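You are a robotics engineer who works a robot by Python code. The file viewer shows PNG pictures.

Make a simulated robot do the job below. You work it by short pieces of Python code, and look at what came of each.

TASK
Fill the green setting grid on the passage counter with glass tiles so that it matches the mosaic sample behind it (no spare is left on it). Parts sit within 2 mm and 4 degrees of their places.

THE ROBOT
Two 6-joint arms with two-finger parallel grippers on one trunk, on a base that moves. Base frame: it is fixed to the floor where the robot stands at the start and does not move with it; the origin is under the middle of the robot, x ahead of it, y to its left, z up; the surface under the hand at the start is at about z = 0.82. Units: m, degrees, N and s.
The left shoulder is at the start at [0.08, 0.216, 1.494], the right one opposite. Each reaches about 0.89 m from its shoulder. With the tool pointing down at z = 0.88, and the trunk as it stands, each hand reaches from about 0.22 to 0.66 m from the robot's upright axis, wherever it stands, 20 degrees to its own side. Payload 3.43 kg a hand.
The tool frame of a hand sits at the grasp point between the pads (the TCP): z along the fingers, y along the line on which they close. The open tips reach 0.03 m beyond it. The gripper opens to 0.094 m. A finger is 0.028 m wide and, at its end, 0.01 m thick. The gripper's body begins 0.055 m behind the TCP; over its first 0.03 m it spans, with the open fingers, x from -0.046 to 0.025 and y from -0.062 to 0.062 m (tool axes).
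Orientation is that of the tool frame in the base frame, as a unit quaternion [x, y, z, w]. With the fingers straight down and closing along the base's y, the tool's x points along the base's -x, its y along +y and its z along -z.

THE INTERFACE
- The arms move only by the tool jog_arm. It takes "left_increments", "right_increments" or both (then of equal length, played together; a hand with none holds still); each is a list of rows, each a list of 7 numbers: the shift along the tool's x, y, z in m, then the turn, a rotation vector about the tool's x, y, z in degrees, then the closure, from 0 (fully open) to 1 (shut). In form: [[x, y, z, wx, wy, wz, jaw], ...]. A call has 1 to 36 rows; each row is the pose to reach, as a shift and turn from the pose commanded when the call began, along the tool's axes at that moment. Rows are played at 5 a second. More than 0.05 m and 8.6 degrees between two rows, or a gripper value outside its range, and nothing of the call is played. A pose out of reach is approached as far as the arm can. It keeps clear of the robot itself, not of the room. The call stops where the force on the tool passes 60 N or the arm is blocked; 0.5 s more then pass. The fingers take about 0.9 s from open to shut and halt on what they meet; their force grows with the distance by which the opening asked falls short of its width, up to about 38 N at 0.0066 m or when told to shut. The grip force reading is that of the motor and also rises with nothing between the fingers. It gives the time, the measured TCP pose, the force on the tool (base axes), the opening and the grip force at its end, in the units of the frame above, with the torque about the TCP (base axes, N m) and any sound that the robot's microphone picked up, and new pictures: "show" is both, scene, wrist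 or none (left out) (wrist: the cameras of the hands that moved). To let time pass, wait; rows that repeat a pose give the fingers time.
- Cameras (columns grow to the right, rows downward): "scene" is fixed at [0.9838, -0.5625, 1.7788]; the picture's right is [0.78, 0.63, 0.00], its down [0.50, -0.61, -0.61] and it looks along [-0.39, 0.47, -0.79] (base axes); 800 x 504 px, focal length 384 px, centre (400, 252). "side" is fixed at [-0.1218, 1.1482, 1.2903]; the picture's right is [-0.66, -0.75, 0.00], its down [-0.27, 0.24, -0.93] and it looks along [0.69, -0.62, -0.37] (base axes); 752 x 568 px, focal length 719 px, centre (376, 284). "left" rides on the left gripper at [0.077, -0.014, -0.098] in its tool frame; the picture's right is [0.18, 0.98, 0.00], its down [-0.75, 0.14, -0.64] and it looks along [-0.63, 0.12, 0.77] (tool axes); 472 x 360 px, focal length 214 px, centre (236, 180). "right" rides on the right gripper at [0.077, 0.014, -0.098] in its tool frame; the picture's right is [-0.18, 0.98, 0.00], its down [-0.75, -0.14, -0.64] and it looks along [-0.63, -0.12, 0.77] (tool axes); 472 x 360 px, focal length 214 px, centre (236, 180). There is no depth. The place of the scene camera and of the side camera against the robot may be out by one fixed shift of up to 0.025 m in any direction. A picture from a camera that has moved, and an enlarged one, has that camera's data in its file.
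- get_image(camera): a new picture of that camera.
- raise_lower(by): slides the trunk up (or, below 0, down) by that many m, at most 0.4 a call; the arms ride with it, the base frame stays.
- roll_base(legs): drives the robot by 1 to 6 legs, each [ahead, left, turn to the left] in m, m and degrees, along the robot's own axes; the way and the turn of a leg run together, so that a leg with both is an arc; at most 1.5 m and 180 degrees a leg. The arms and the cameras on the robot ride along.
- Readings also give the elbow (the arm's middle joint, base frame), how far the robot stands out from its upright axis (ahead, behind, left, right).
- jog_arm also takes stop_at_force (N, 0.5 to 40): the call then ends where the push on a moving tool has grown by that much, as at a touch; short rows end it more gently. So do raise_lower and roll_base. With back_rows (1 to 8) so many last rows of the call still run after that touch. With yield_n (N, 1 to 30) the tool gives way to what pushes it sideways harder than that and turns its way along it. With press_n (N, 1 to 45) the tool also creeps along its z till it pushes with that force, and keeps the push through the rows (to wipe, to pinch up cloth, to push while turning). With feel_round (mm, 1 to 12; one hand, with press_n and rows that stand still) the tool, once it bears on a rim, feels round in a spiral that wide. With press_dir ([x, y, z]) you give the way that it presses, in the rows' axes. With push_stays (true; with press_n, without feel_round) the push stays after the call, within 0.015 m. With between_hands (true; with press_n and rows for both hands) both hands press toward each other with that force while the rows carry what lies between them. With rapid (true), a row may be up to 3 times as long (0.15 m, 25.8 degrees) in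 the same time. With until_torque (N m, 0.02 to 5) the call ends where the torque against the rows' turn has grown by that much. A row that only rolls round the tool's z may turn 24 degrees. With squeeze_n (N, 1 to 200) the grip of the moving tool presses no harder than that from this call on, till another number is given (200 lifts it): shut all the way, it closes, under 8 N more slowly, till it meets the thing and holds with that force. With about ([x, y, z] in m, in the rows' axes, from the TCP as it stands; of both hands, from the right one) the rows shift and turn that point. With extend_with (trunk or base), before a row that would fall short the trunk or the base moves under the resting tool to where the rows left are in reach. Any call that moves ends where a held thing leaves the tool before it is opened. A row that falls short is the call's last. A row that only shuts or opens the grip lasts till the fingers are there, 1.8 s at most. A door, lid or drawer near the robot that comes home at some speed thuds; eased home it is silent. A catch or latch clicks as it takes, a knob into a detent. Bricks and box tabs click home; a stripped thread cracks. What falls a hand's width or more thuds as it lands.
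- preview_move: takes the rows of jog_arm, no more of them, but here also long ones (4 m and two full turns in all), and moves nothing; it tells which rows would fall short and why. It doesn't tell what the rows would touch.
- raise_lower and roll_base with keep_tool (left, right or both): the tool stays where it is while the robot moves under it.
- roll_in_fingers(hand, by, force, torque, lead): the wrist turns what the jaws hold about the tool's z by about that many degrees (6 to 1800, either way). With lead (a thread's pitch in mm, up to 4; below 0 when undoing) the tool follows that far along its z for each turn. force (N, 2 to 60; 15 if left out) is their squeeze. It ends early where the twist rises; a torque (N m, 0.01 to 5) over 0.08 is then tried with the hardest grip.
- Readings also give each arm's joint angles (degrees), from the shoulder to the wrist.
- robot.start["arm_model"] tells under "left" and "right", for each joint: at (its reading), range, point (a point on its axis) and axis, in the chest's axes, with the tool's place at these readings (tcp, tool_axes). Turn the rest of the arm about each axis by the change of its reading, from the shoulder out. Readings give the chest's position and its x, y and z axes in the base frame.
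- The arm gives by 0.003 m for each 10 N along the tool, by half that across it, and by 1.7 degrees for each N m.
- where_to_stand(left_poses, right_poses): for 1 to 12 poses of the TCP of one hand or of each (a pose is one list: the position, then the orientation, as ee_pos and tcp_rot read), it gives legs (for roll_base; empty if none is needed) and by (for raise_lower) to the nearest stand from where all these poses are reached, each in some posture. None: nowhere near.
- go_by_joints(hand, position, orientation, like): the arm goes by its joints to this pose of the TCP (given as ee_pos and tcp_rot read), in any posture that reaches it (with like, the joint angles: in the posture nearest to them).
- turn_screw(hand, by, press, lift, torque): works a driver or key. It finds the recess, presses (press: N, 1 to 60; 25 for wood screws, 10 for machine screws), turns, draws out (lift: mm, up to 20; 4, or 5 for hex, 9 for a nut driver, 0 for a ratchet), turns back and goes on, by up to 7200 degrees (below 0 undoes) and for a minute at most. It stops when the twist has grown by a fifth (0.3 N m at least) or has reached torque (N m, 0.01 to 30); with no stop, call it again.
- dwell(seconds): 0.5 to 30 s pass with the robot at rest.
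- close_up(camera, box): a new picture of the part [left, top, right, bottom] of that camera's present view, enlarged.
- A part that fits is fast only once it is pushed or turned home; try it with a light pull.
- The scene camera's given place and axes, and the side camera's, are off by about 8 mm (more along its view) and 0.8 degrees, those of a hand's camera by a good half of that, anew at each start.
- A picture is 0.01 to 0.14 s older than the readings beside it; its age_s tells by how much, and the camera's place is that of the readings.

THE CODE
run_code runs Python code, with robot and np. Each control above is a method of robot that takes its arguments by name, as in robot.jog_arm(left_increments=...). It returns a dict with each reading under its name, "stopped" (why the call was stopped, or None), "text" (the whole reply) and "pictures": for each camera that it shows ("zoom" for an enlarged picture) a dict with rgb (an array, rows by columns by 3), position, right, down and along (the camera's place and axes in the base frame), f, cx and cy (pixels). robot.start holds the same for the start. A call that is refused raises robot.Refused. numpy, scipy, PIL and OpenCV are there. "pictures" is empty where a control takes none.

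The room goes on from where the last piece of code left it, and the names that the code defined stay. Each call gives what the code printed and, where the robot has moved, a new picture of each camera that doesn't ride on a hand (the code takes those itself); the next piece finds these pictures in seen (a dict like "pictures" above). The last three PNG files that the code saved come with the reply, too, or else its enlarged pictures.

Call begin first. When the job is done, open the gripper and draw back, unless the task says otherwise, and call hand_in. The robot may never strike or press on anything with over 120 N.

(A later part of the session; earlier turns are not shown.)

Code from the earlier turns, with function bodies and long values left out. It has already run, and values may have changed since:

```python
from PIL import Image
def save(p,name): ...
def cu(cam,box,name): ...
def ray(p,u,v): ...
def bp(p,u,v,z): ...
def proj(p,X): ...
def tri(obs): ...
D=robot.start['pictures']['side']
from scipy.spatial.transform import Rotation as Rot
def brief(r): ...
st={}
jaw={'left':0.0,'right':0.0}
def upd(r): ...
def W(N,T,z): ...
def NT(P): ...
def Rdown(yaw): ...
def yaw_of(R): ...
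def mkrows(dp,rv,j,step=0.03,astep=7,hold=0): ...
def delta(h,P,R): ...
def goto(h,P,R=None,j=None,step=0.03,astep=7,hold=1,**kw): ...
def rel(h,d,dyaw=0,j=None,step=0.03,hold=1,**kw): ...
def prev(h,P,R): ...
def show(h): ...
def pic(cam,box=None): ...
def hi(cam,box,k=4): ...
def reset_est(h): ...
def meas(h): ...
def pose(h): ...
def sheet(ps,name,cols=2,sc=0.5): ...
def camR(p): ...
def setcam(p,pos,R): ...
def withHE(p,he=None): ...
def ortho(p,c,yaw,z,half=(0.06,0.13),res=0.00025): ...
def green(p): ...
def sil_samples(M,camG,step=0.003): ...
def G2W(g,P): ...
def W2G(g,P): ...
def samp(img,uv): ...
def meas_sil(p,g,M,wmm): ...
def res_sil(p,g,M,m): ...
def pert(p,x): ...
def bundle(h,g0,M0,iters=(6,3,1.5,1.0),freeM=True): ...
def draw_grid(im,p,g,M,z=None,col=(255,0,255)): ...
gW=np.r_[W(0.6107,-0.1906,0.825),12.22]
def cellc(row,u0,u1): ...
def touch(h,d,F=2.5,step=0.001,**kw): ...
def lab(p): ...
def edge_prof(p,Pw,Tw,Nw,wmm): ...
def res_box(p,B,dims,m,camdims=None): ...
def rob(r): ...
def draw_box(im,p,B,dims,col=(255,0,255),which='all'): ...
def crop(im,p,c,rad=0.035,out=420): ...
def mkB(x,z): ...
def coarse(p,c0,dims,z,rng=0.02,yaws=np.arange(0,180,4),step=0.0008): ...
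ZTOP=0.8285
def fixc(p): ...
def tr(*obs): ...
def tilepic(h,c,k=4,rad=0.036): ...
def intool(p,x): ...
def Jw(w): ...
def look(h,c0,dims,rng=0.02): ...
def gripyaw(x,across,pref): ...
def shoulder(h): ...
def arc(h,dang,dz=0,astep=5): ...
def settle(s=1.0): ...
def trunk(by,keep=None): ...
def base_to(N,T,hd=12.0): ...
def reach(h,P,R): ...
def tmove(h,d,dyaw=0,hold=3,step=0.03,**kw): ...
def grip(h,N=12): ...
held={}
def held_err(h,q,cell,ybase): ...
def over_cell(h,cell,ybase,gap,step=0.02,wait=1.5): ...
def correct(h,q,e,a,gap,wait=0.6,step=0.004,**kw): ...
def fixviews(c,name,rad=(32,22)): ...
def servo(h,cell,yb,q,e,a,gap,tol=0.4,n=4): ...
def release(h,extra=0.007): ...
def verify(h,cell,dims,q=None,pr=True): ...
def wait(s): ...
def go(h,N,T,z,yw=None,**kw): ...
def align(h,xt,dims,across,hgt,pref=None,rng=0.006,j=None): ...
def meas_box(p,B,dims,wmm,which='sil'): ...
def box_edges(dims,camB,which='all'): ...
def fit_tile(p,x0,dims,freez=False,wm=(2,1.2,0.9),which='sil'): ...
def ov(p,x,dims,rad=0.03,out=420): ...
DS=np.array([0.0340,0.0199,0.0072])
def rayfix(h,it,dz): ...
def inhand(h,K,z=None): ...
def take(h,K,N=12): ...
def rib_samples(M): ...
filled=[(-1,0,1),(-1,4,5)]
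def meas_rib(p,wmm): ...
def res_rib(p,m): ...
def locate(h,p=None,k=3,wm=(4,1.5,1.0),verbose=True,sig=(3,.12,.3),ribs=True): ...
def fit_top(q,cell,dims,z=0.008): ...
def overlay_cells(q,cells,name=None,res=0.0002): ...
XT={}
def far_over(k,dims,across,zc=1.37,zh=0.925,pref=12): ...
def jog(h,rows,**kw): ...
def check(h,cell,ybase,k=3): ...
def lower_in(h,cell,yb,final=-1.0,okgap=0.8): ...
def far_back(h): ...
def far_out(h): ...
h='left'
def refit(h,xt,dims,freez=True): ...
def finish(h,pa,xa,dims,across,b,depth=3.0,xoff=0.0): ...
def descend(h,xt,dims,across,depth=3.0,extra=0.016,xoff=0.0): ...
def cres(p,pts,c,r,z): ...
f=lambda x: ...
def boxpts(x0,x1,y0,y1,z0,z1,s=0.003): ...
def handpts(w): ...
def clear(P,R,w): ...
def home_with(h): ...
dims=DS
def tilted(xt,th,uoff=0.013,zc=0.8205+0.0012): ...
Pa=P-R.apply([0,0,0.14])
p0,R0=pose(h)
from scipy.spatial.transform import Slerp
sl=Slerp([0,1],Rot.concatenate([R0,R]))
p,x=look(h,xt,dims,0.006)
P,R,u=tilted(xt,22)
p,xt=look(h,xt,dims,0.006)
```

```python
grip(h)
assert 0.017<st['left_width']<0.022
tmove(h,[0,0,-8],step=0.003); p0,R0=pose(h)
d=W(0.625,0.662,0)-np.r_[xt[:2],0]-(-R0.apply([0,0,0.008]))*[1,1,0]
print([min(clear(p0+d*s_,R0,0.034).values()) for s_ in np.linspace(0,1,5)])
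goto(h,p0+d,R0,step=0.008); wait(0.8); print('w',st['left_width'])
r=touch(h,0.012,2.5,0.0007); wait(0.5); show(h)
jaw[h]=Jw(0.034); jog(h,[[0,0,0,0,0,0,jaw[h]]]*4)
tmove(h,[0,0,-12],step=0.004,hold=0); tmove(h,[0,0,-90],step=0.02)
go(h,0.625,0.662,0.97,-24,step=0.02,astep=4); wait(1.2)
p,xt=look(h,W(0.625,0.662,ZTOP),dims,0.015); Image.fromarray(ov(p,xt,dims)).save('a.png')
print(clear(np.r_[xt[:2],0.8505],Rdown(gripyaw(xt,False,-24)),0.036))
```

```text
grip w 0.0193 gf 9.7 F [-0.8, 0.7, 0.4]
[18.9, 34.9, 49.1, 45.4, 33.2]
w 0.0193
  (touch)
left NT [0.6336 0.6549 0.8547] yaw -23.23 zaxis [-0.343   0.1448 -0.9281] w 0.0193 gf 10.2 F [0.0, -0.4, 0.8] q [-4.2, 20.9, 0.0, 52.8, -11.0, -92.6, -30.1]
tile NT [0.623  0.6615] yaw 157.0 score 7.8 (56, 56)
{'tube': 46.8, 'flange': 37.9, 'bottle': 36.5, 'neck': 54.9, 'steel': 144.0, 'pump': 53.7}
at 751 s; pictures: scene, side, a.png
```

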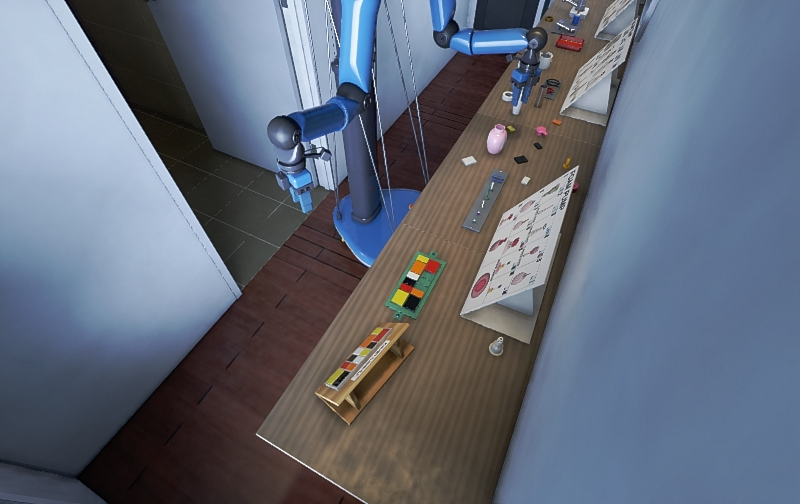

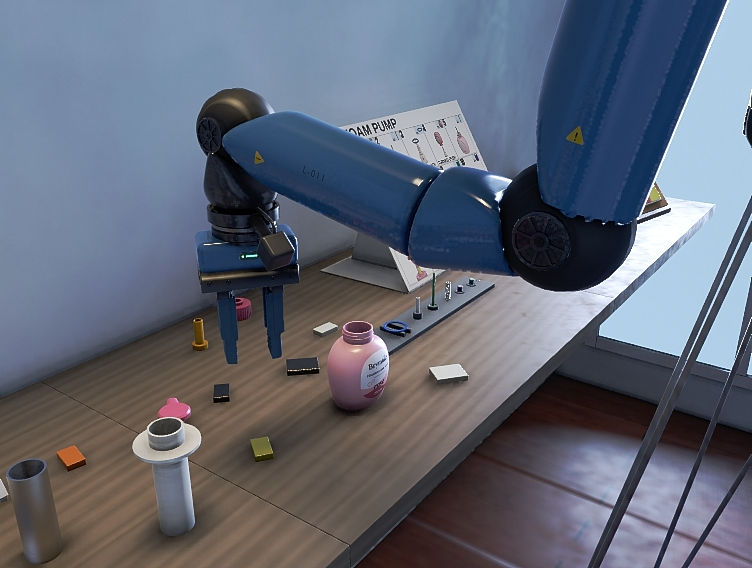

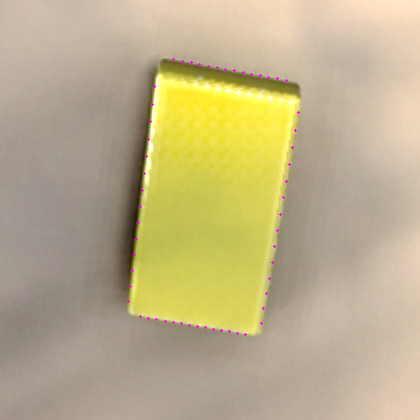

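```python
K=descend(h,xt,dims,False); take(h,K); show(h)
```

```text
tile NT [0.6234 0.6625] yaw 156.9 score 7.7 (56, 56)
 in tool [ 0.75  1.32 35.51  0.12]
tile NT [0.6236 0.6618] yaw 156.7 score 6.5 (56, 43)
 in tool [-1.01 -0.26  7.86 -0.27]
  (touch)
 refit in tool [ 0.86 -0.29 -9.24 -0.26] (56, 54) ztop 0.8298 read z 0.8506
 bias 1.24
 refit in tool [-0.11  0.06 -4.39 -0.31] (56, 53) ztop 0.8299 read z 0.8556
 before grip [-0.89  0.15 -3.15 -0.31]
grip w 0.0191 gf 10.1 F [0.4, 0.2, -0.5]
 in hand [-1.08  0.1  -3.15  0.18] res by edge [np.float64(0.19), np.float64(-0.09)] 27 27 w 0.0191
left NT [0.6232 0.6624 0.8924] yaw -22.96 zaxis [-0.0024  0.0037 -1.    ] w 0.0191 gf 10.3 F [0.3, -0.6, 0.0] q [2.5, 4.8, 0.0, 84.6, -0.2, -89.6, -37.8]
at 769 s; pictures: scene, side, a.png
```

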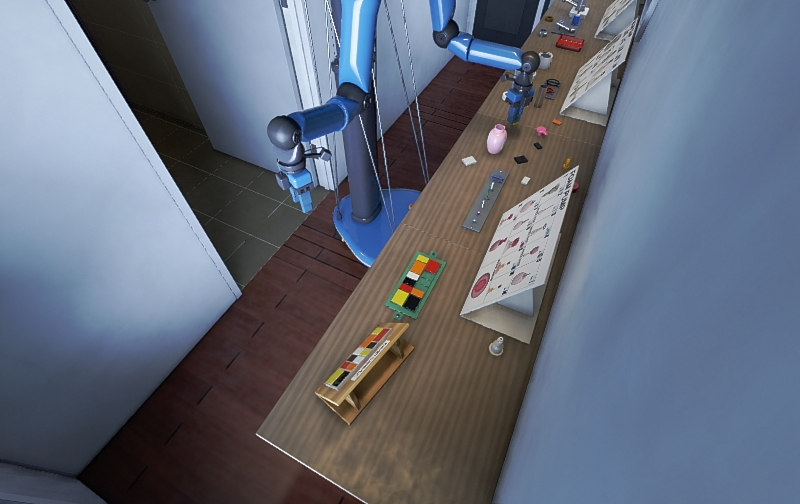

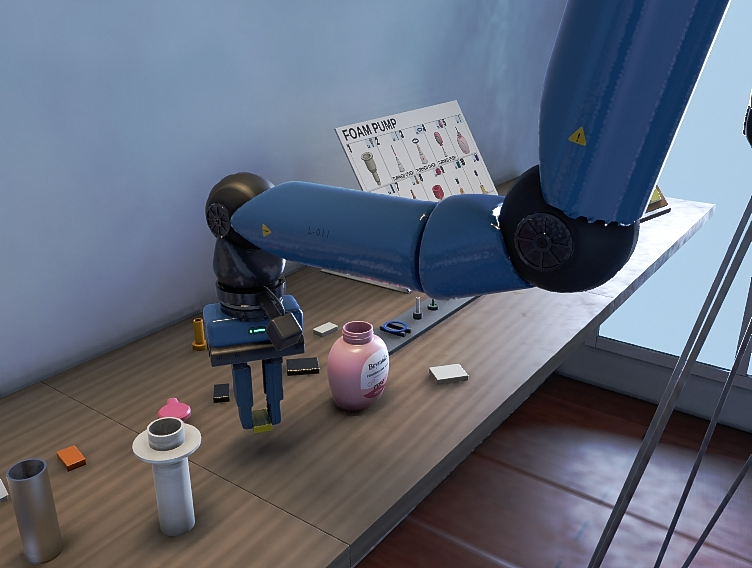

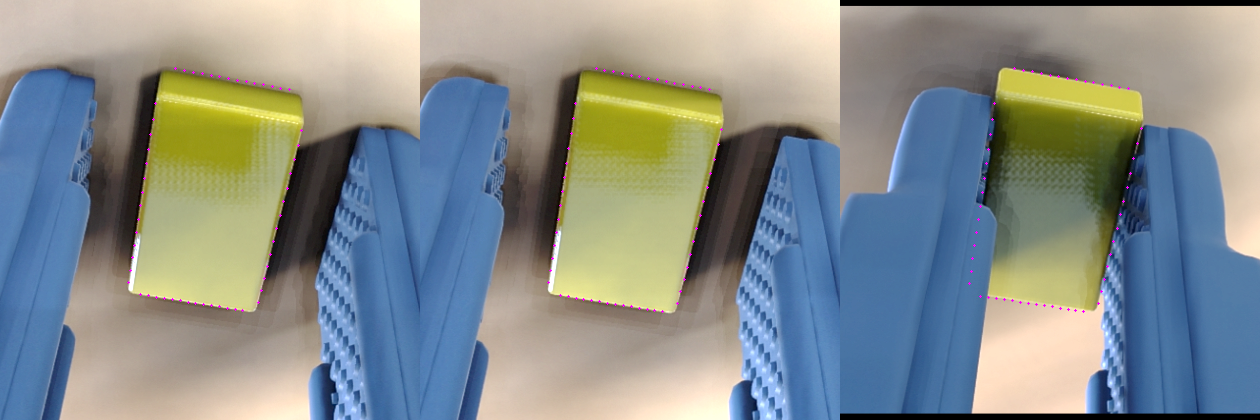

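```python
held[h]=np.array([-1.05,0.1,-3.15,-0.05]); K['b']=0.0
home_with(h)
cell=cellc(1,3,4); yb=0
over_cell(h,cell,yb,0.03); out,_=inhand(h,K)
if abs(out[0]-held[h][0])<0.8: held[h][0]=(out[0]+held[h][0])/2
q,e,a=lower_in(h,cell,yb)
fixviews(G2W(gW,cell),'b.png')
```

```text
base [ 0.1679 -0.1917] 11.9
w 0.0191
 in hand [-0.98  0.1  -3.15 -0.01] res by edge [np.float64(0.05), np.float64(-0.04)] 27 27 w 0.0191
 err N -0.33 T -0.95 gap 31.12 yaw -0.17 sd 0.16 ribs 4 F [-0.8, -0.9, -0.4]
 err N -0.15 T 0.61 gap 9.81 yaw 0.33 sd 0.15 ribs 0 F [0.2, -1.7, -0.3]
 err N 0.63 T -0.59 gap 7.30 yaw -0.17 sd 0.14 ribs 1 F [0.4, 0.3, -0.1]
 err N 0.44 T 0.06 gap 4.60 yaw -0.17 sd 0.14 ribs 0 F [0.2, 1.1, -0.3]
 err N 0.32 T 0.42 gap 2.62 yaw 0.32 sd 0.14 ribs 0 F [-1.4, 0.5, 0.6]
  (touch)
 err N 0.07 T 0.24 gap -0.13 yaw -0.20 sd 0.14 ribs 0 F [0.1, 1.0, 0.9]
at 795 s; pictures: scene, side, b.png
```

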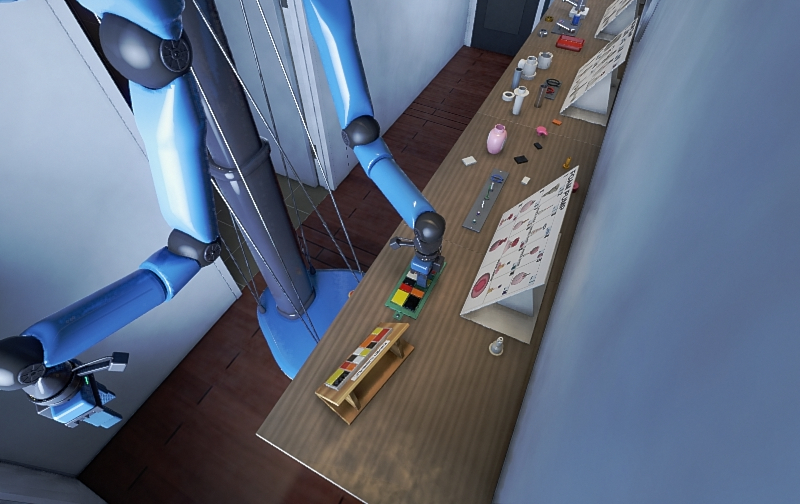

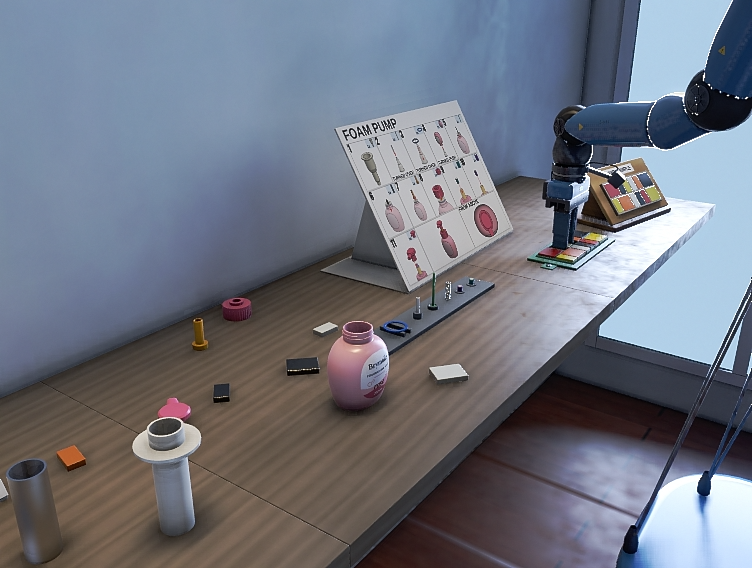

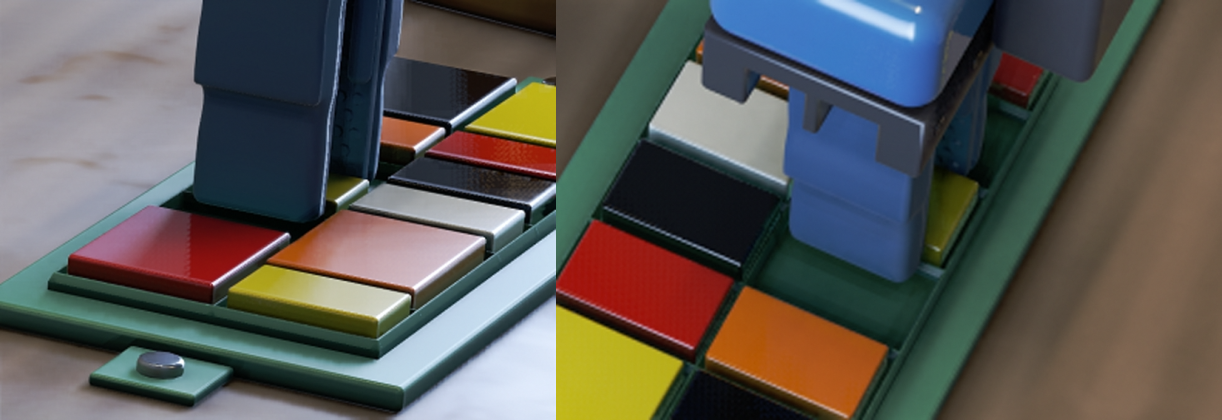

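```python
release(h); filled.append((1,3,4))
go(h,0.63,-0.12,0.96); go(h,0.65,0.0,1.02,12)
base_to(0.17,0.40)
dims=DS
p,xt=far_over('k_s2',dims,False,zc=1.42,zh=0.94)
print(clear(np.r_[xt[:2],0.8505],Rdown(gripyaw(xt,False,12)),0.036))
K=descend(h,xt,dims,False,depth=2.7); take(h,K); show(h)
```

```text
open w 0.0262
base [0.1702 0.3918] 11.9
chest z 1.4202
left NT [0.7515 0.6036 0.9374] yaw -31.80 zaxis [ 0.0005  0.0019 -1.    ] w 0.0262 gf 0.0 F [0.0, 0.2, 0.2] q [-0.1, 24.5, 0.0, 78.9, 0.0, -103.3, -43.5]
tile NT [0.7501 0.6056] yaw 148.6 score 5.8 (56, 40)
{'tube': 110.7, 'flange': 97.8, 'bottle': 68.6, 'neck': 87.4, 'steel': 181.7, 'pump': 23.0}
tile NT [0.7505 0.6047] yaw 149.0 score 5.7 (56, 40)
 in tool [-1.03 -0.58 34.9   0.64]
tile NT [0.7503 0.6061] yaw 148.6 score 5.2 (56, 39)
 in tool [ 1.24  0.81  7.83 -0.51]
  (touch)
 refit in tool [-0.28 -0.93 -7.41 -0.1 ] (56, 50) ztop 0.8284 read z 0.8510
 bias -0.59
 refit in tool [-1.98 -0.6  -1.82 -0.28] (56, 53) ztop 0.8282 read z 0.8566
 refit in tool [-0.3  -0.09 -2.34 -0.37] (56, 51) ztop 0.8285 read z 0.8561
 before grip [ 0.06 -0.13 -2.93 -0.37]
grip w 0.0194 gf 10.2 F [0.2, -0.3, 0.1]
 in hand [ 0.04  0.1  -2.93  0.54] res by edge [np.float64(0.05), np.float64(-0.04)] 27 27 w 0.0194
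left NT [0.7507 0.6051 0.8927] yaw -31.28 zaxis [ 0.0009 -0.0012 -1.    ] w 0.0194 gf 10.4 F [-0.2, -0.3, -0.3] q [0.3, 23.9, 0.0, 71.5, 0.2, -95.3, -43.3]
at 832 s; pictures: scene, side, a.png
```

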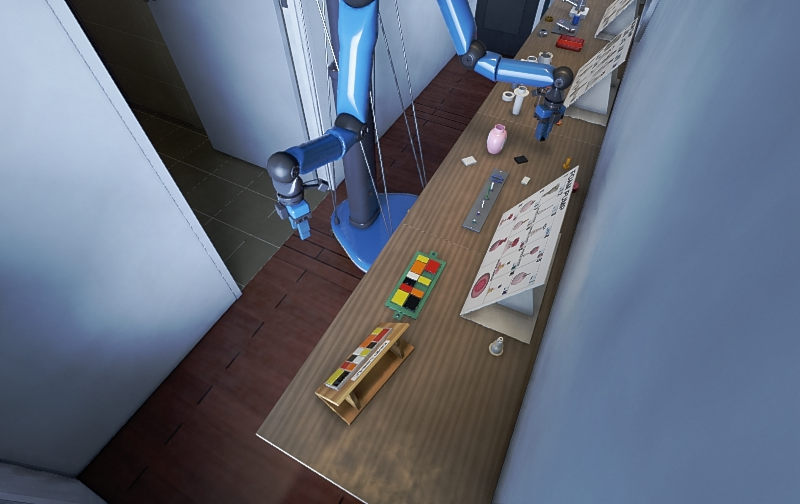

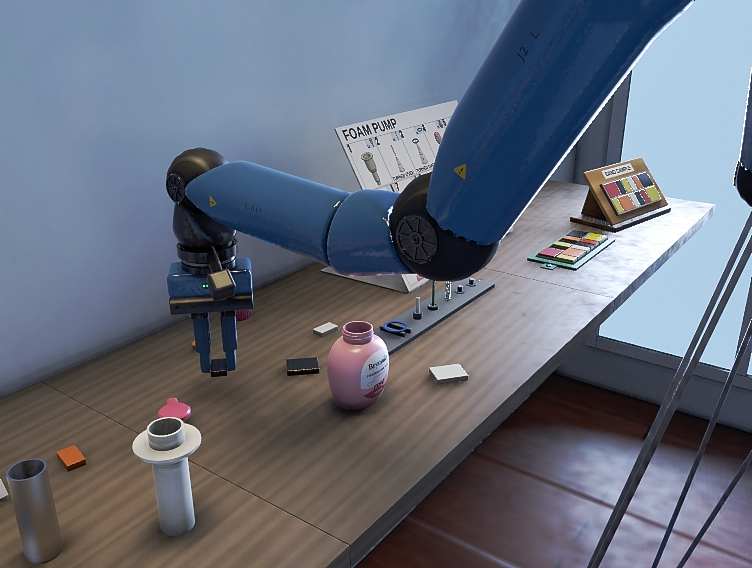

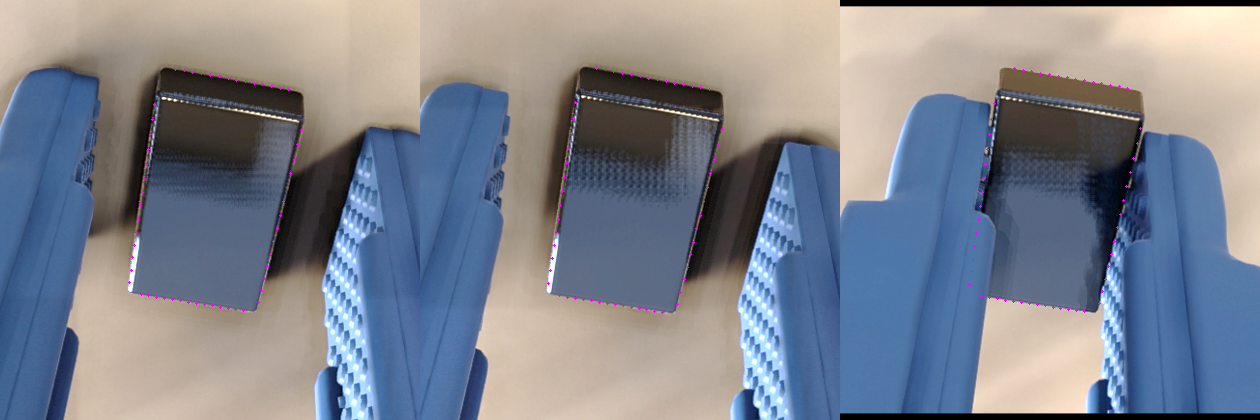

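```python
held[h]=np.array([0.05,0.1,-2.93,-0.05]); K['b']=0.0
trunk(1.495-st['chest position'][2])
home_with(h)
cell=cellc(1,2,3); yb=0
over_cell(h,cell,yb,0.03); out,_=inhand(h,K)
if abs(out[0]-held[h][0])<0.8: held[h][0]=(out[0]+held[h][0])/2
q,e,a=lower_in(h,cell,yb,final=2.1,okgap=3.3)
fixviews(G2W(gW,cell),'b.png'); Image.fromarray(crop(q['rgb'],q,G2W(gW,cell),0.04,420)).save('c.png')
```

```text
chest z 1.4944
base [ 0.1662 -0.1955] 11.7
w 0.0194
OFF: None [-0.6 -0.  -3.5]
 in hand [ 0.06  0.1  -2.93 -0.22] res by edge [np.float64(0.07), np.float64(-0.05)] 27 27 w 0.0194
 err N 1.28 T -0.31 gap 32.61 yaw -0.30 sd 0.18 ribs 0 F [0.0, -0.9, -0.6]
 err N -0.02 T -0.09 gap 10.64 yaw 0.17 sd 0.16 ribs 0 F [0.0, 1.0, -0.6]
 err N 0.22 T -0.26 gap 7.06 yaw 0.17 sd 0.15 ribs 0 F [-0.7, 0.3, -0.1]
 err N -0.16 T 0.56 gap 4.78 yaw -0.33 sd 0.15 ribs 0 F [-0.3, 1.3, 0.3]
 err N 0.42 T -0.43 gap 4.47 yaw 0.17 sd 0.15 ribs 0 F [0.0, 0.5, 0.1]
  (touch)
 err N 0.22 T 0.12 gap 3.07 yaw 0.21 sd 0.15 ribs 0 F [-1.0, 1.4, 1.0]
at 858 s; pictures: scene, side, b.png, c.png
```

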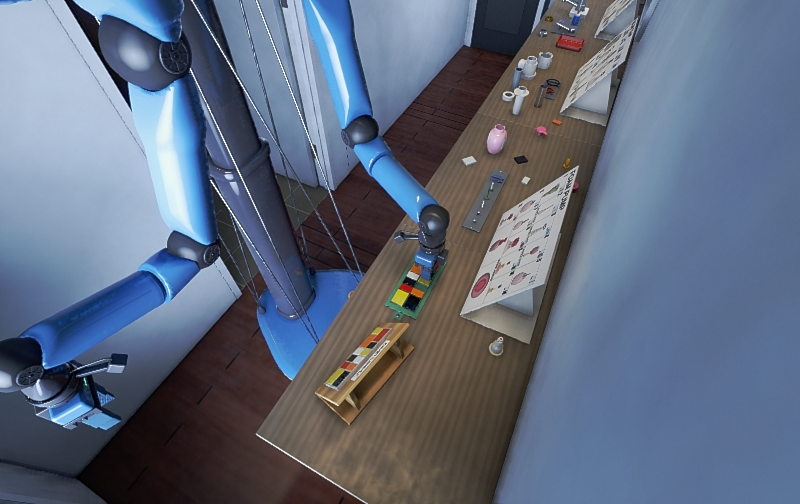

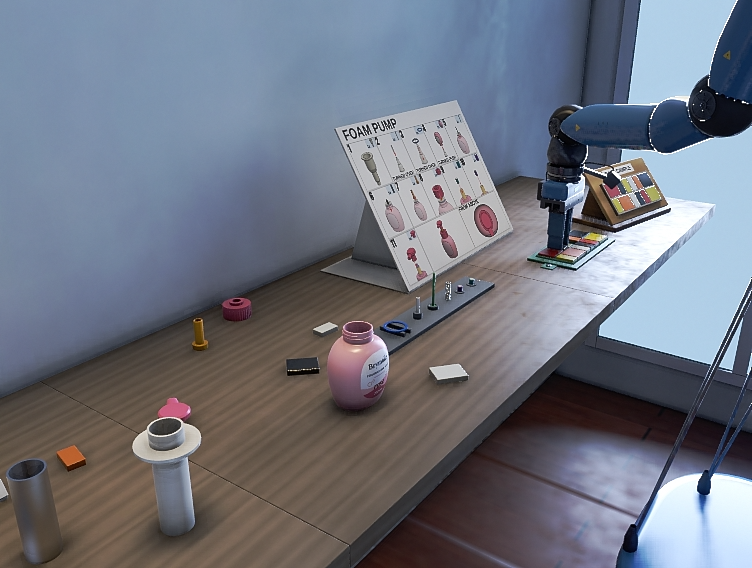

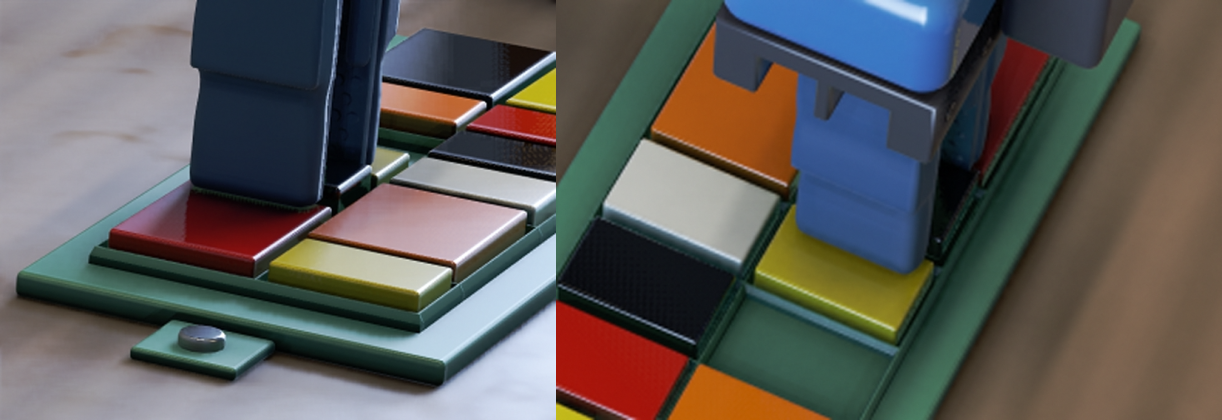

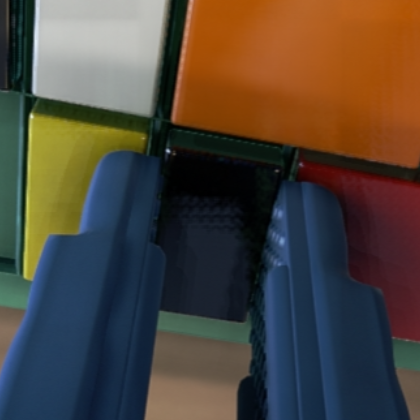

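```python
release(h); filled.append((1,2,3))
fixviews(G2W(gW,cell),'b.png')
go(h,0.63,-0.12,0.96); go(h,0.65,0.0,1.02,12)
base_to(0.17,0.17)
dims=DS
go(h,0.66,0.385,1.015,-84)
p,xt=far_over('w_s2',dims,False,zc=1.41,zh=0.93,pref=-60)
print(clear(np.r_[xt[:2],0.8505],Rdown(gripyaw(xt,False,-60)),0.036)); Image.fromarray(ov(p,xt,dims)).save('a.png')
```

```text
open w 0.0264
base [0.1625 0.165 ] 12.4
chest z 1.4096
left NT [0.7634 0.3837 0.9291] yaw -83.92 zaxis [ 0.0001 -0.0028 -1.    ] w 0.0265 gf 0.1 F [0.3, -0.8, -0.1] q [-0.2, 27.2, 0.0, 74.9, 0.1, -102.1, -96.1]
tile NT [0.7648 0.3853] yaw 95.5 score 7.8 (56, 53)
{'tube': 306.0, 'flange': 292.7, 'bottle': 94.7, 'neck': 110.4, 'steel': 375.7, 'pump': 176.0}
at 877 s; pictures: scene, side, b.png, a.png
```

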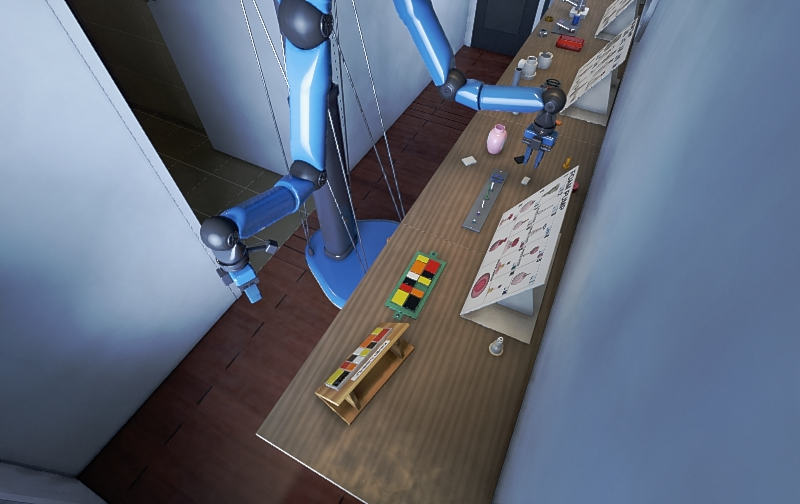

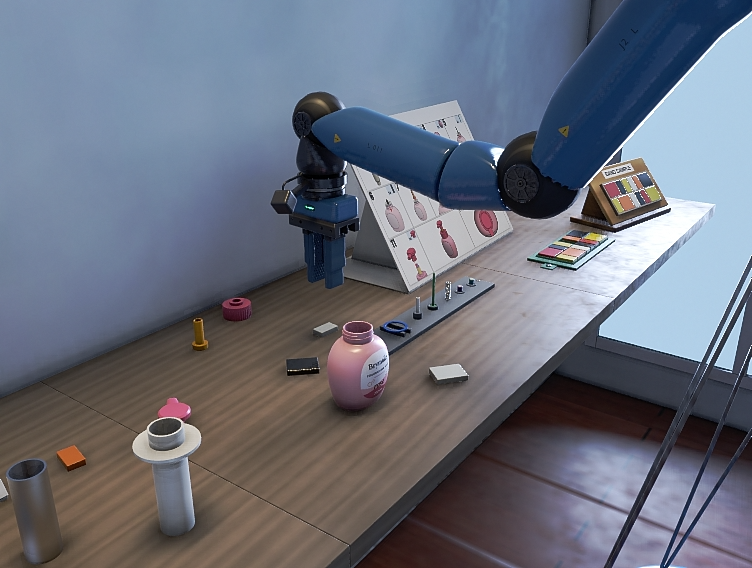

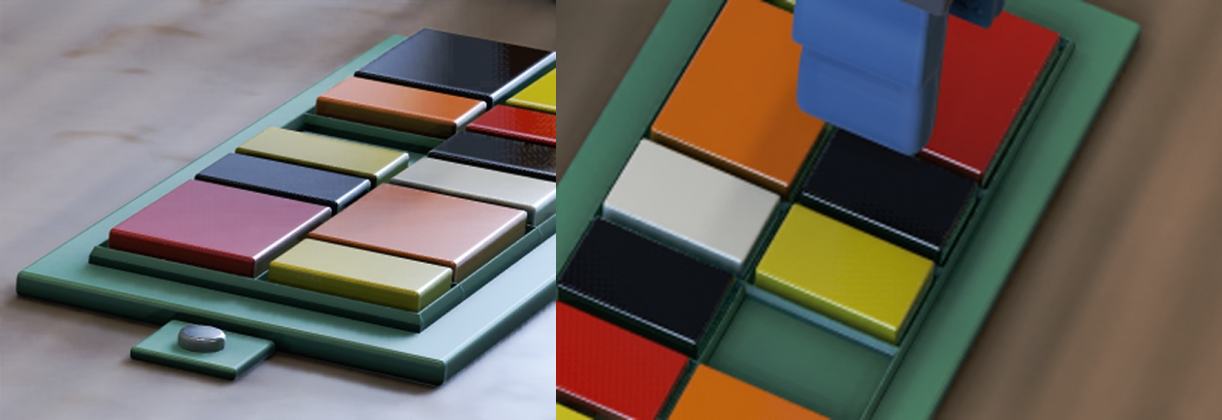

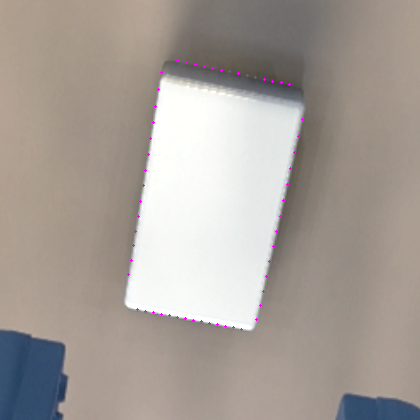

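```python
K=descend(h,xt,dims,False,depth=2.7); take(h,K); show(h)
```

```text
tile NT [0.7651 0.3845] yaw 95.5 score 7.4 (56, 51)
 in tool [-0.59  0.38 34.85 -0.11]
tile NT [0.7649 0.3845] yaw 95.3 score 6.8 (56, 43)
 in tool [-0.88 -0.76  7.72 -0.2 ]
  (touch)
 refit in tool [-0.03  0.7  -7.38  0.2 ] (56, 47) ztop 0.8276 read z 0.8501
 bias -0.62
 refit in tool [ 1.59  0.52 -3.76  0.61] (56, 48) ztop 0.8291 read z 0.8551
 refit in tool [-0.57  0.44 -3.3   0.38] (56, 48) ztop 0.8295 read z 0.8553
 refit in tool [-0.53  0.28 -2.58  0.36] (56, 49) ztop 0.8294 read z 0.8559
 refit in tool [ 0.13 -0.26 -1.61  0.44] (56, 50) ztop 0.8291 read z 0.8583
 refit in tool [ 0.02 -0.3  -1.44  0.5 ] (56, 49) ztop 0.8287 read z 0.8583
 refit in tool [-0.37 -0.32 -2.39  0.27] (56, 50) ztop 0.8293 read z 0.8574
 refit in tool [-1.8  -0.19 -0.55  0.21] (56, 50) ztop 0.8277 read z 0.8574
 before grip [-1.41 -0.24 -1.17  0.21]
Traceback (most recent call last):
  File "code75", line 2, in <module>
    K=descend(h,xt,dims,False,depth=2.7); take(h,K); show(h)
  File "code56", line 30, in descend
    return finish(h,pa,xa,dims,across,b,depth,xoff)
  File "code56", line 18, in finish
    print(' before grip',it.round(2)); assert abs(it[2]+depth)<0.6
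                                              ^^^^^^^^^^^^^^^^^^^^
AssertionError
at 898 s; pictures: scene, side, a.png
```

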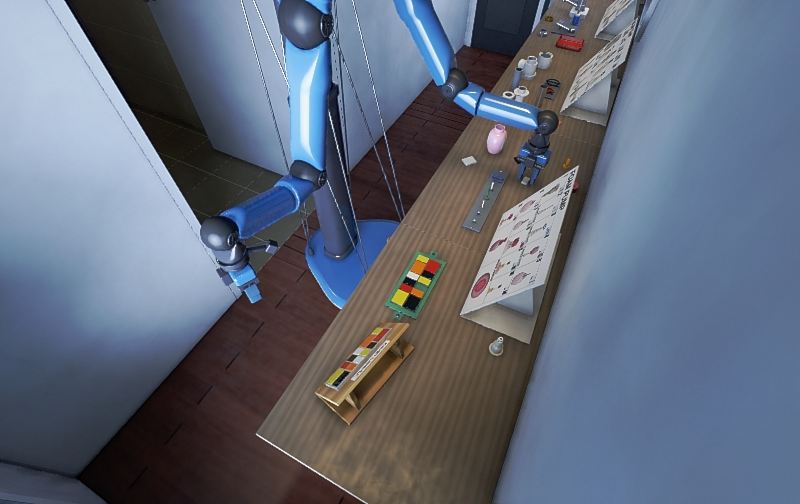

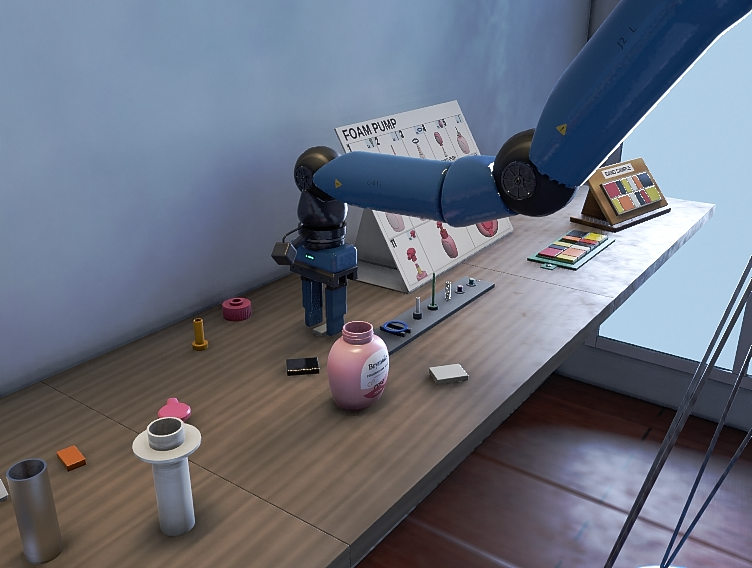

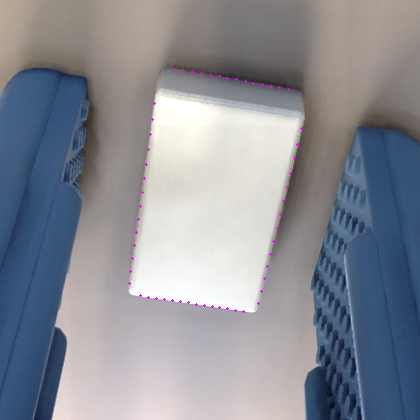

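```python
def refit(h,xt,dims,freez=True):
    p=tilepic(h,np.r_[xt[:2],ZTOP],5,0.045)
    x,sc=coarse(p,xt,dims,ZTOP,0.006,yaws=np.arange(xt[2]-2,xt[2]+2.1,1.0))
    x,nn=fit_tile(p,np.r_[x,ZTOP],dims,False,(1.2,0.8)); xs,ns=fit_tile(p,x,dims,True,(0.8,0.6))
    x,nn=fit_tile(p,x,dims,True,(1.0,0.8,0.8),'top')
    print(' top',intool(p,x).round(2),nn,' sil',intool(p,xs).round(2),'read z %.4f'%st[h+'_ee_pos'][2])
    assert abs(x[3]-ZTOP)<0.004
    return p,x
xt=np.r_[W(0.7649,0.3845,0)[:2],95.3,ZTOP]
refit(h,xt,dims)
r=touch(h,0.012,3.0,0.001); wait(0.6)
pa,xa=refit(h,xt,dims); refit(h,xt,dims); b=-8-intool(pa,xa)[2]; print(b)
K=finish(h,pa,xa,dims,False,b,2.8)
uv=proj(fixc(D),np.r_[xt[:2],ZTOP]); save(pic('side',[uv[0]-35,uv[1]-32,uv[0]+35,uv[1]+21]),'b.png')
```

```text
top [-1.1  -0.24 -1.4   0.34] (56, 56)  sil [-1.71 -0.2  -0.66  0.17] read z 0.8574
  (touch)
 top [-1.53  0.37 -8.4   0.38] (56, 51)  sil [-2.38  0.42 -7.4   0.2 ] read z 0.8495
 top [-1.53  0.38 -8.41  0.41] (56, 51)  sil [-2.34  0.41 -7.45  0.16] read z 0.8495
0.4046761406567647
 top [-0.15  0.52 -3.61  0.41] (56, 51)  sil [ 0.57  0.48 -4.55  0.43] read z 0.8549
 top [-0.12  0.32 -2.87  0.41] (56, 51)  sil [ 0.68  0.29 -3.92  0.52] read z 0.8562
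 top [-0.02  0.09 -3.42  0.35] (56, 55)  sil [-0.7   0.13 -2.59  0.14] read z 0.8548
 before grip [-0.27  0.12 -3.02  0.35]
at 905 s; pictures: scene, side, b.png
```

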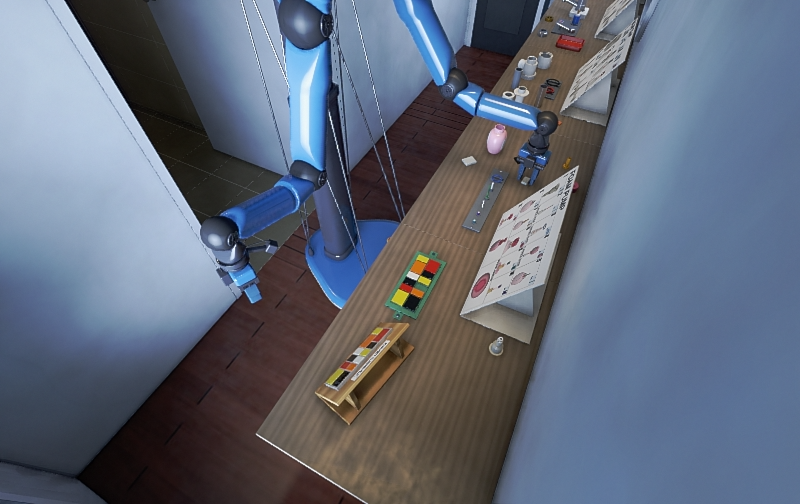

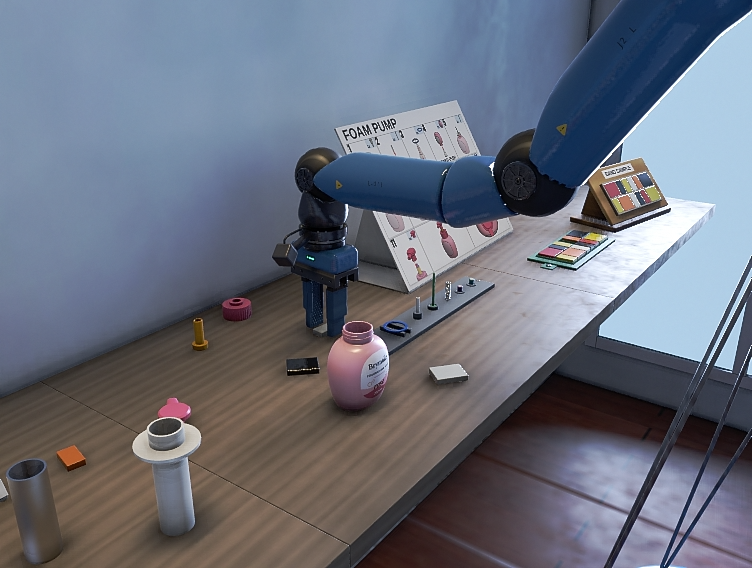

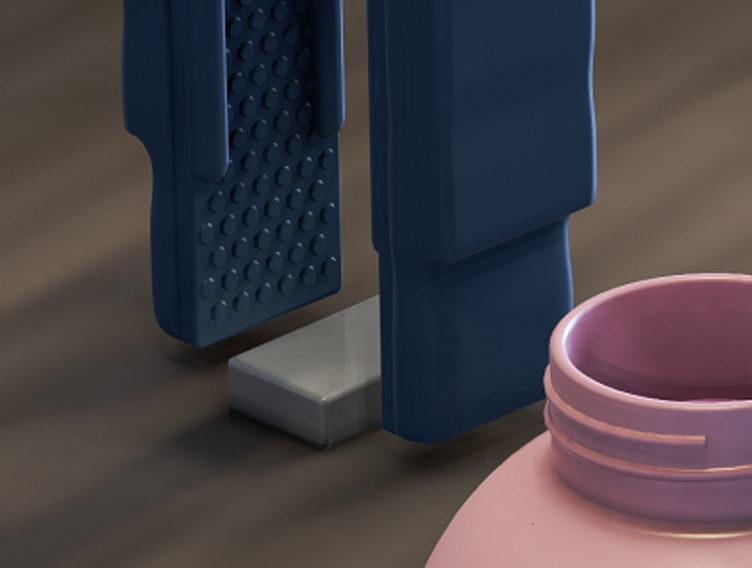

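```python
K['b']=0.0
take(h,K); show(h)
uv=proj(fixc(D),pose(h)[0]-[0,0,0.03]); save(pic('side',[uv[0]-35,uv[1]-32,uv[0]+35,uv[1]+21]),'b.png')
```

```text
grip w 0.0191 gf 9.6 F [0.0, 0.7, -0.2]
 in hand [-0.27  0.1  -3.02  0.23] res by edge [np.float64(-0.06), np.float64(0.04)] 28 28 w 0.0191
left NT [0.7652 0.3852 0.892 ] yaw -84.92 zaxis [ 0.0026  0.0069 -1.    ] w 0.0191 gf 10.1 F [-0.7, 0.2, 0.3] q [-0.2, 27.2, 0.0, 68.3, -0.3, -95.3, -97.1]
at 911 s; pictures: scene, side, a.png, b.png
```

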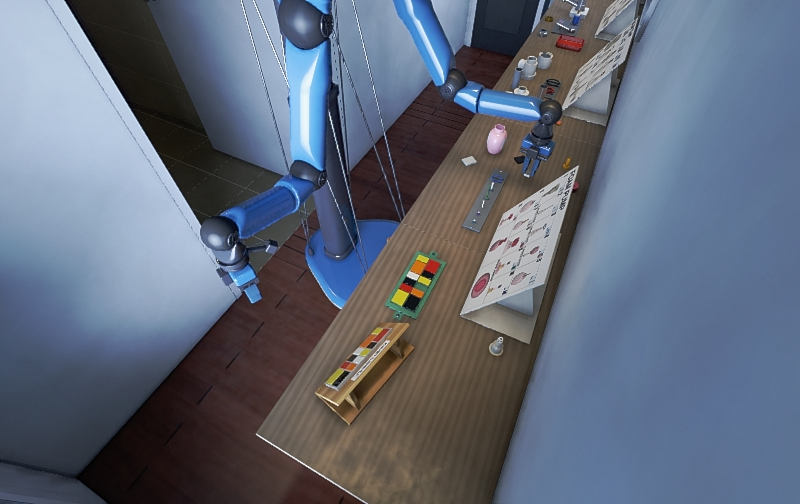

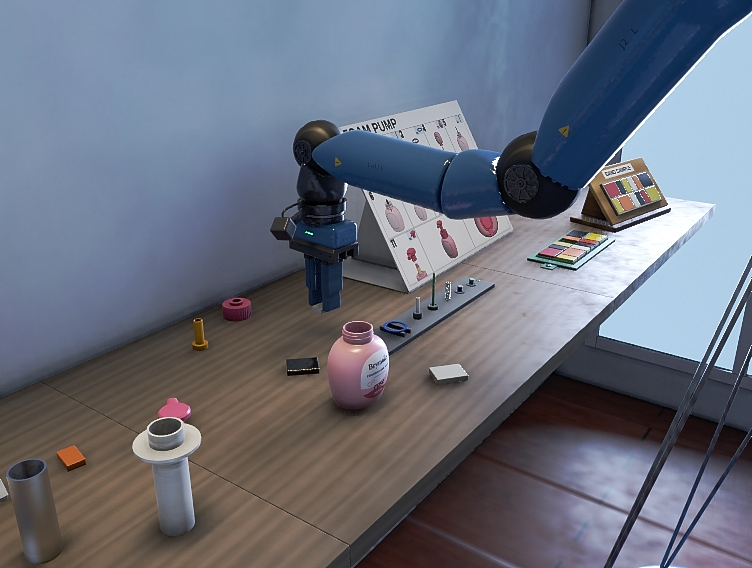

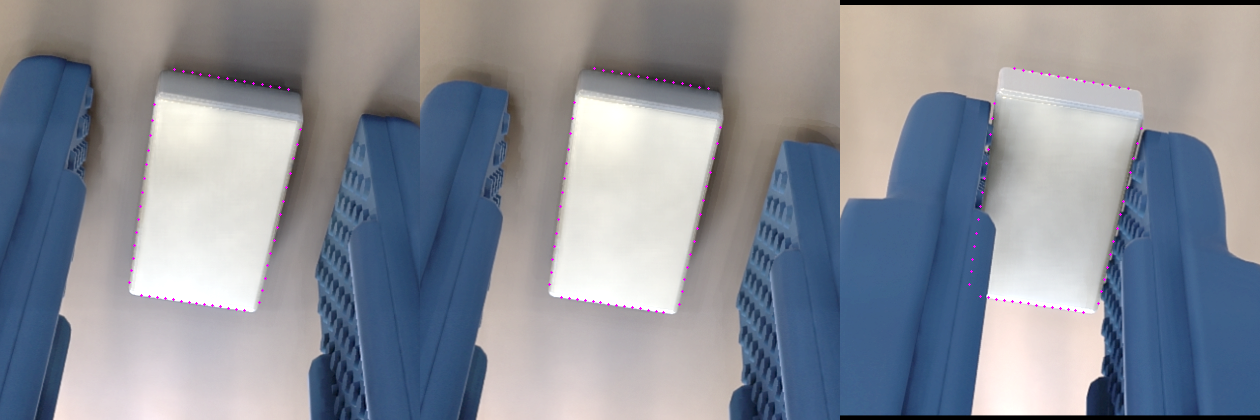

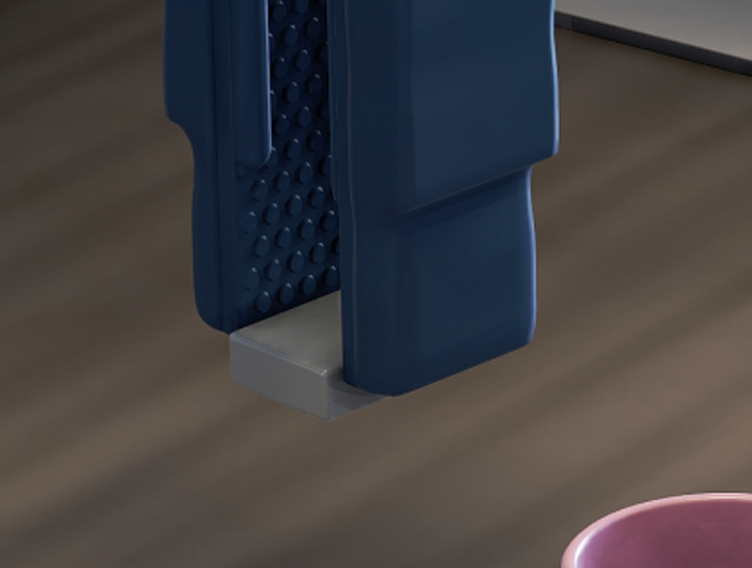

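```python
held[h]=np.array([-0.27,0.1,-3.02,-0.05])
trunk(1.495-st['chest position'][2])
home_with(h)
cell=cellc(1,4,5); yb=0
over_cell(h,cell,yb,0.03); out,_=inhand(h,K)
if abs(out[0]-held[h][0])<0.8: held[h][0]=(out[0]+held[h][0])/2
q,e,a=lower_in(h,cell,yb,final=2.2,okgap=3.35)
fixviews(G2W(gW,cell),'b.png'); Image.fromarray(crop(q['rgb'],q,G2W(gW,cell),0.04,420)).save('c.png')
```

```text
chest z 1.4946
base [ 0.175  -0.1991] 12.0
w 0.0191
 in hand [-0.23  0.1  -3.02  0.24] res by edge [np.float64(0.07), np.float64(-0.06)] 27 27 w 0.0191
 err N 1.57 T 0.15 gap 31.35 yaw -0.04 sd 0.16 ribs 0 F [-0.5, 0.3, -0.3]
 err N -0.55 T -0.42 gap 9.74 yaw -0.05 sd 0.14 ribs 0 F [0.3, 0.1, 0.3]
 err N -0.11 T -0.76 gap 7.10 yaw -0.04 sd 0.13 ribs 0 F [0.9, 0.3, -0.1]
 err N 0.29 T 0.17 gap 4.76 yaw 0.44 sd 0.13 ribs 0 F [-0.2, 0.6, 0.8]
  (touch)
 err N 0.39 T -0.13 gap 3.23 yaw -0.05 sd 0.13 ribs 0 F [-0.8, 1.2, 1.4]
at 936 s; pictures: scene, side, b.png, c.png
```

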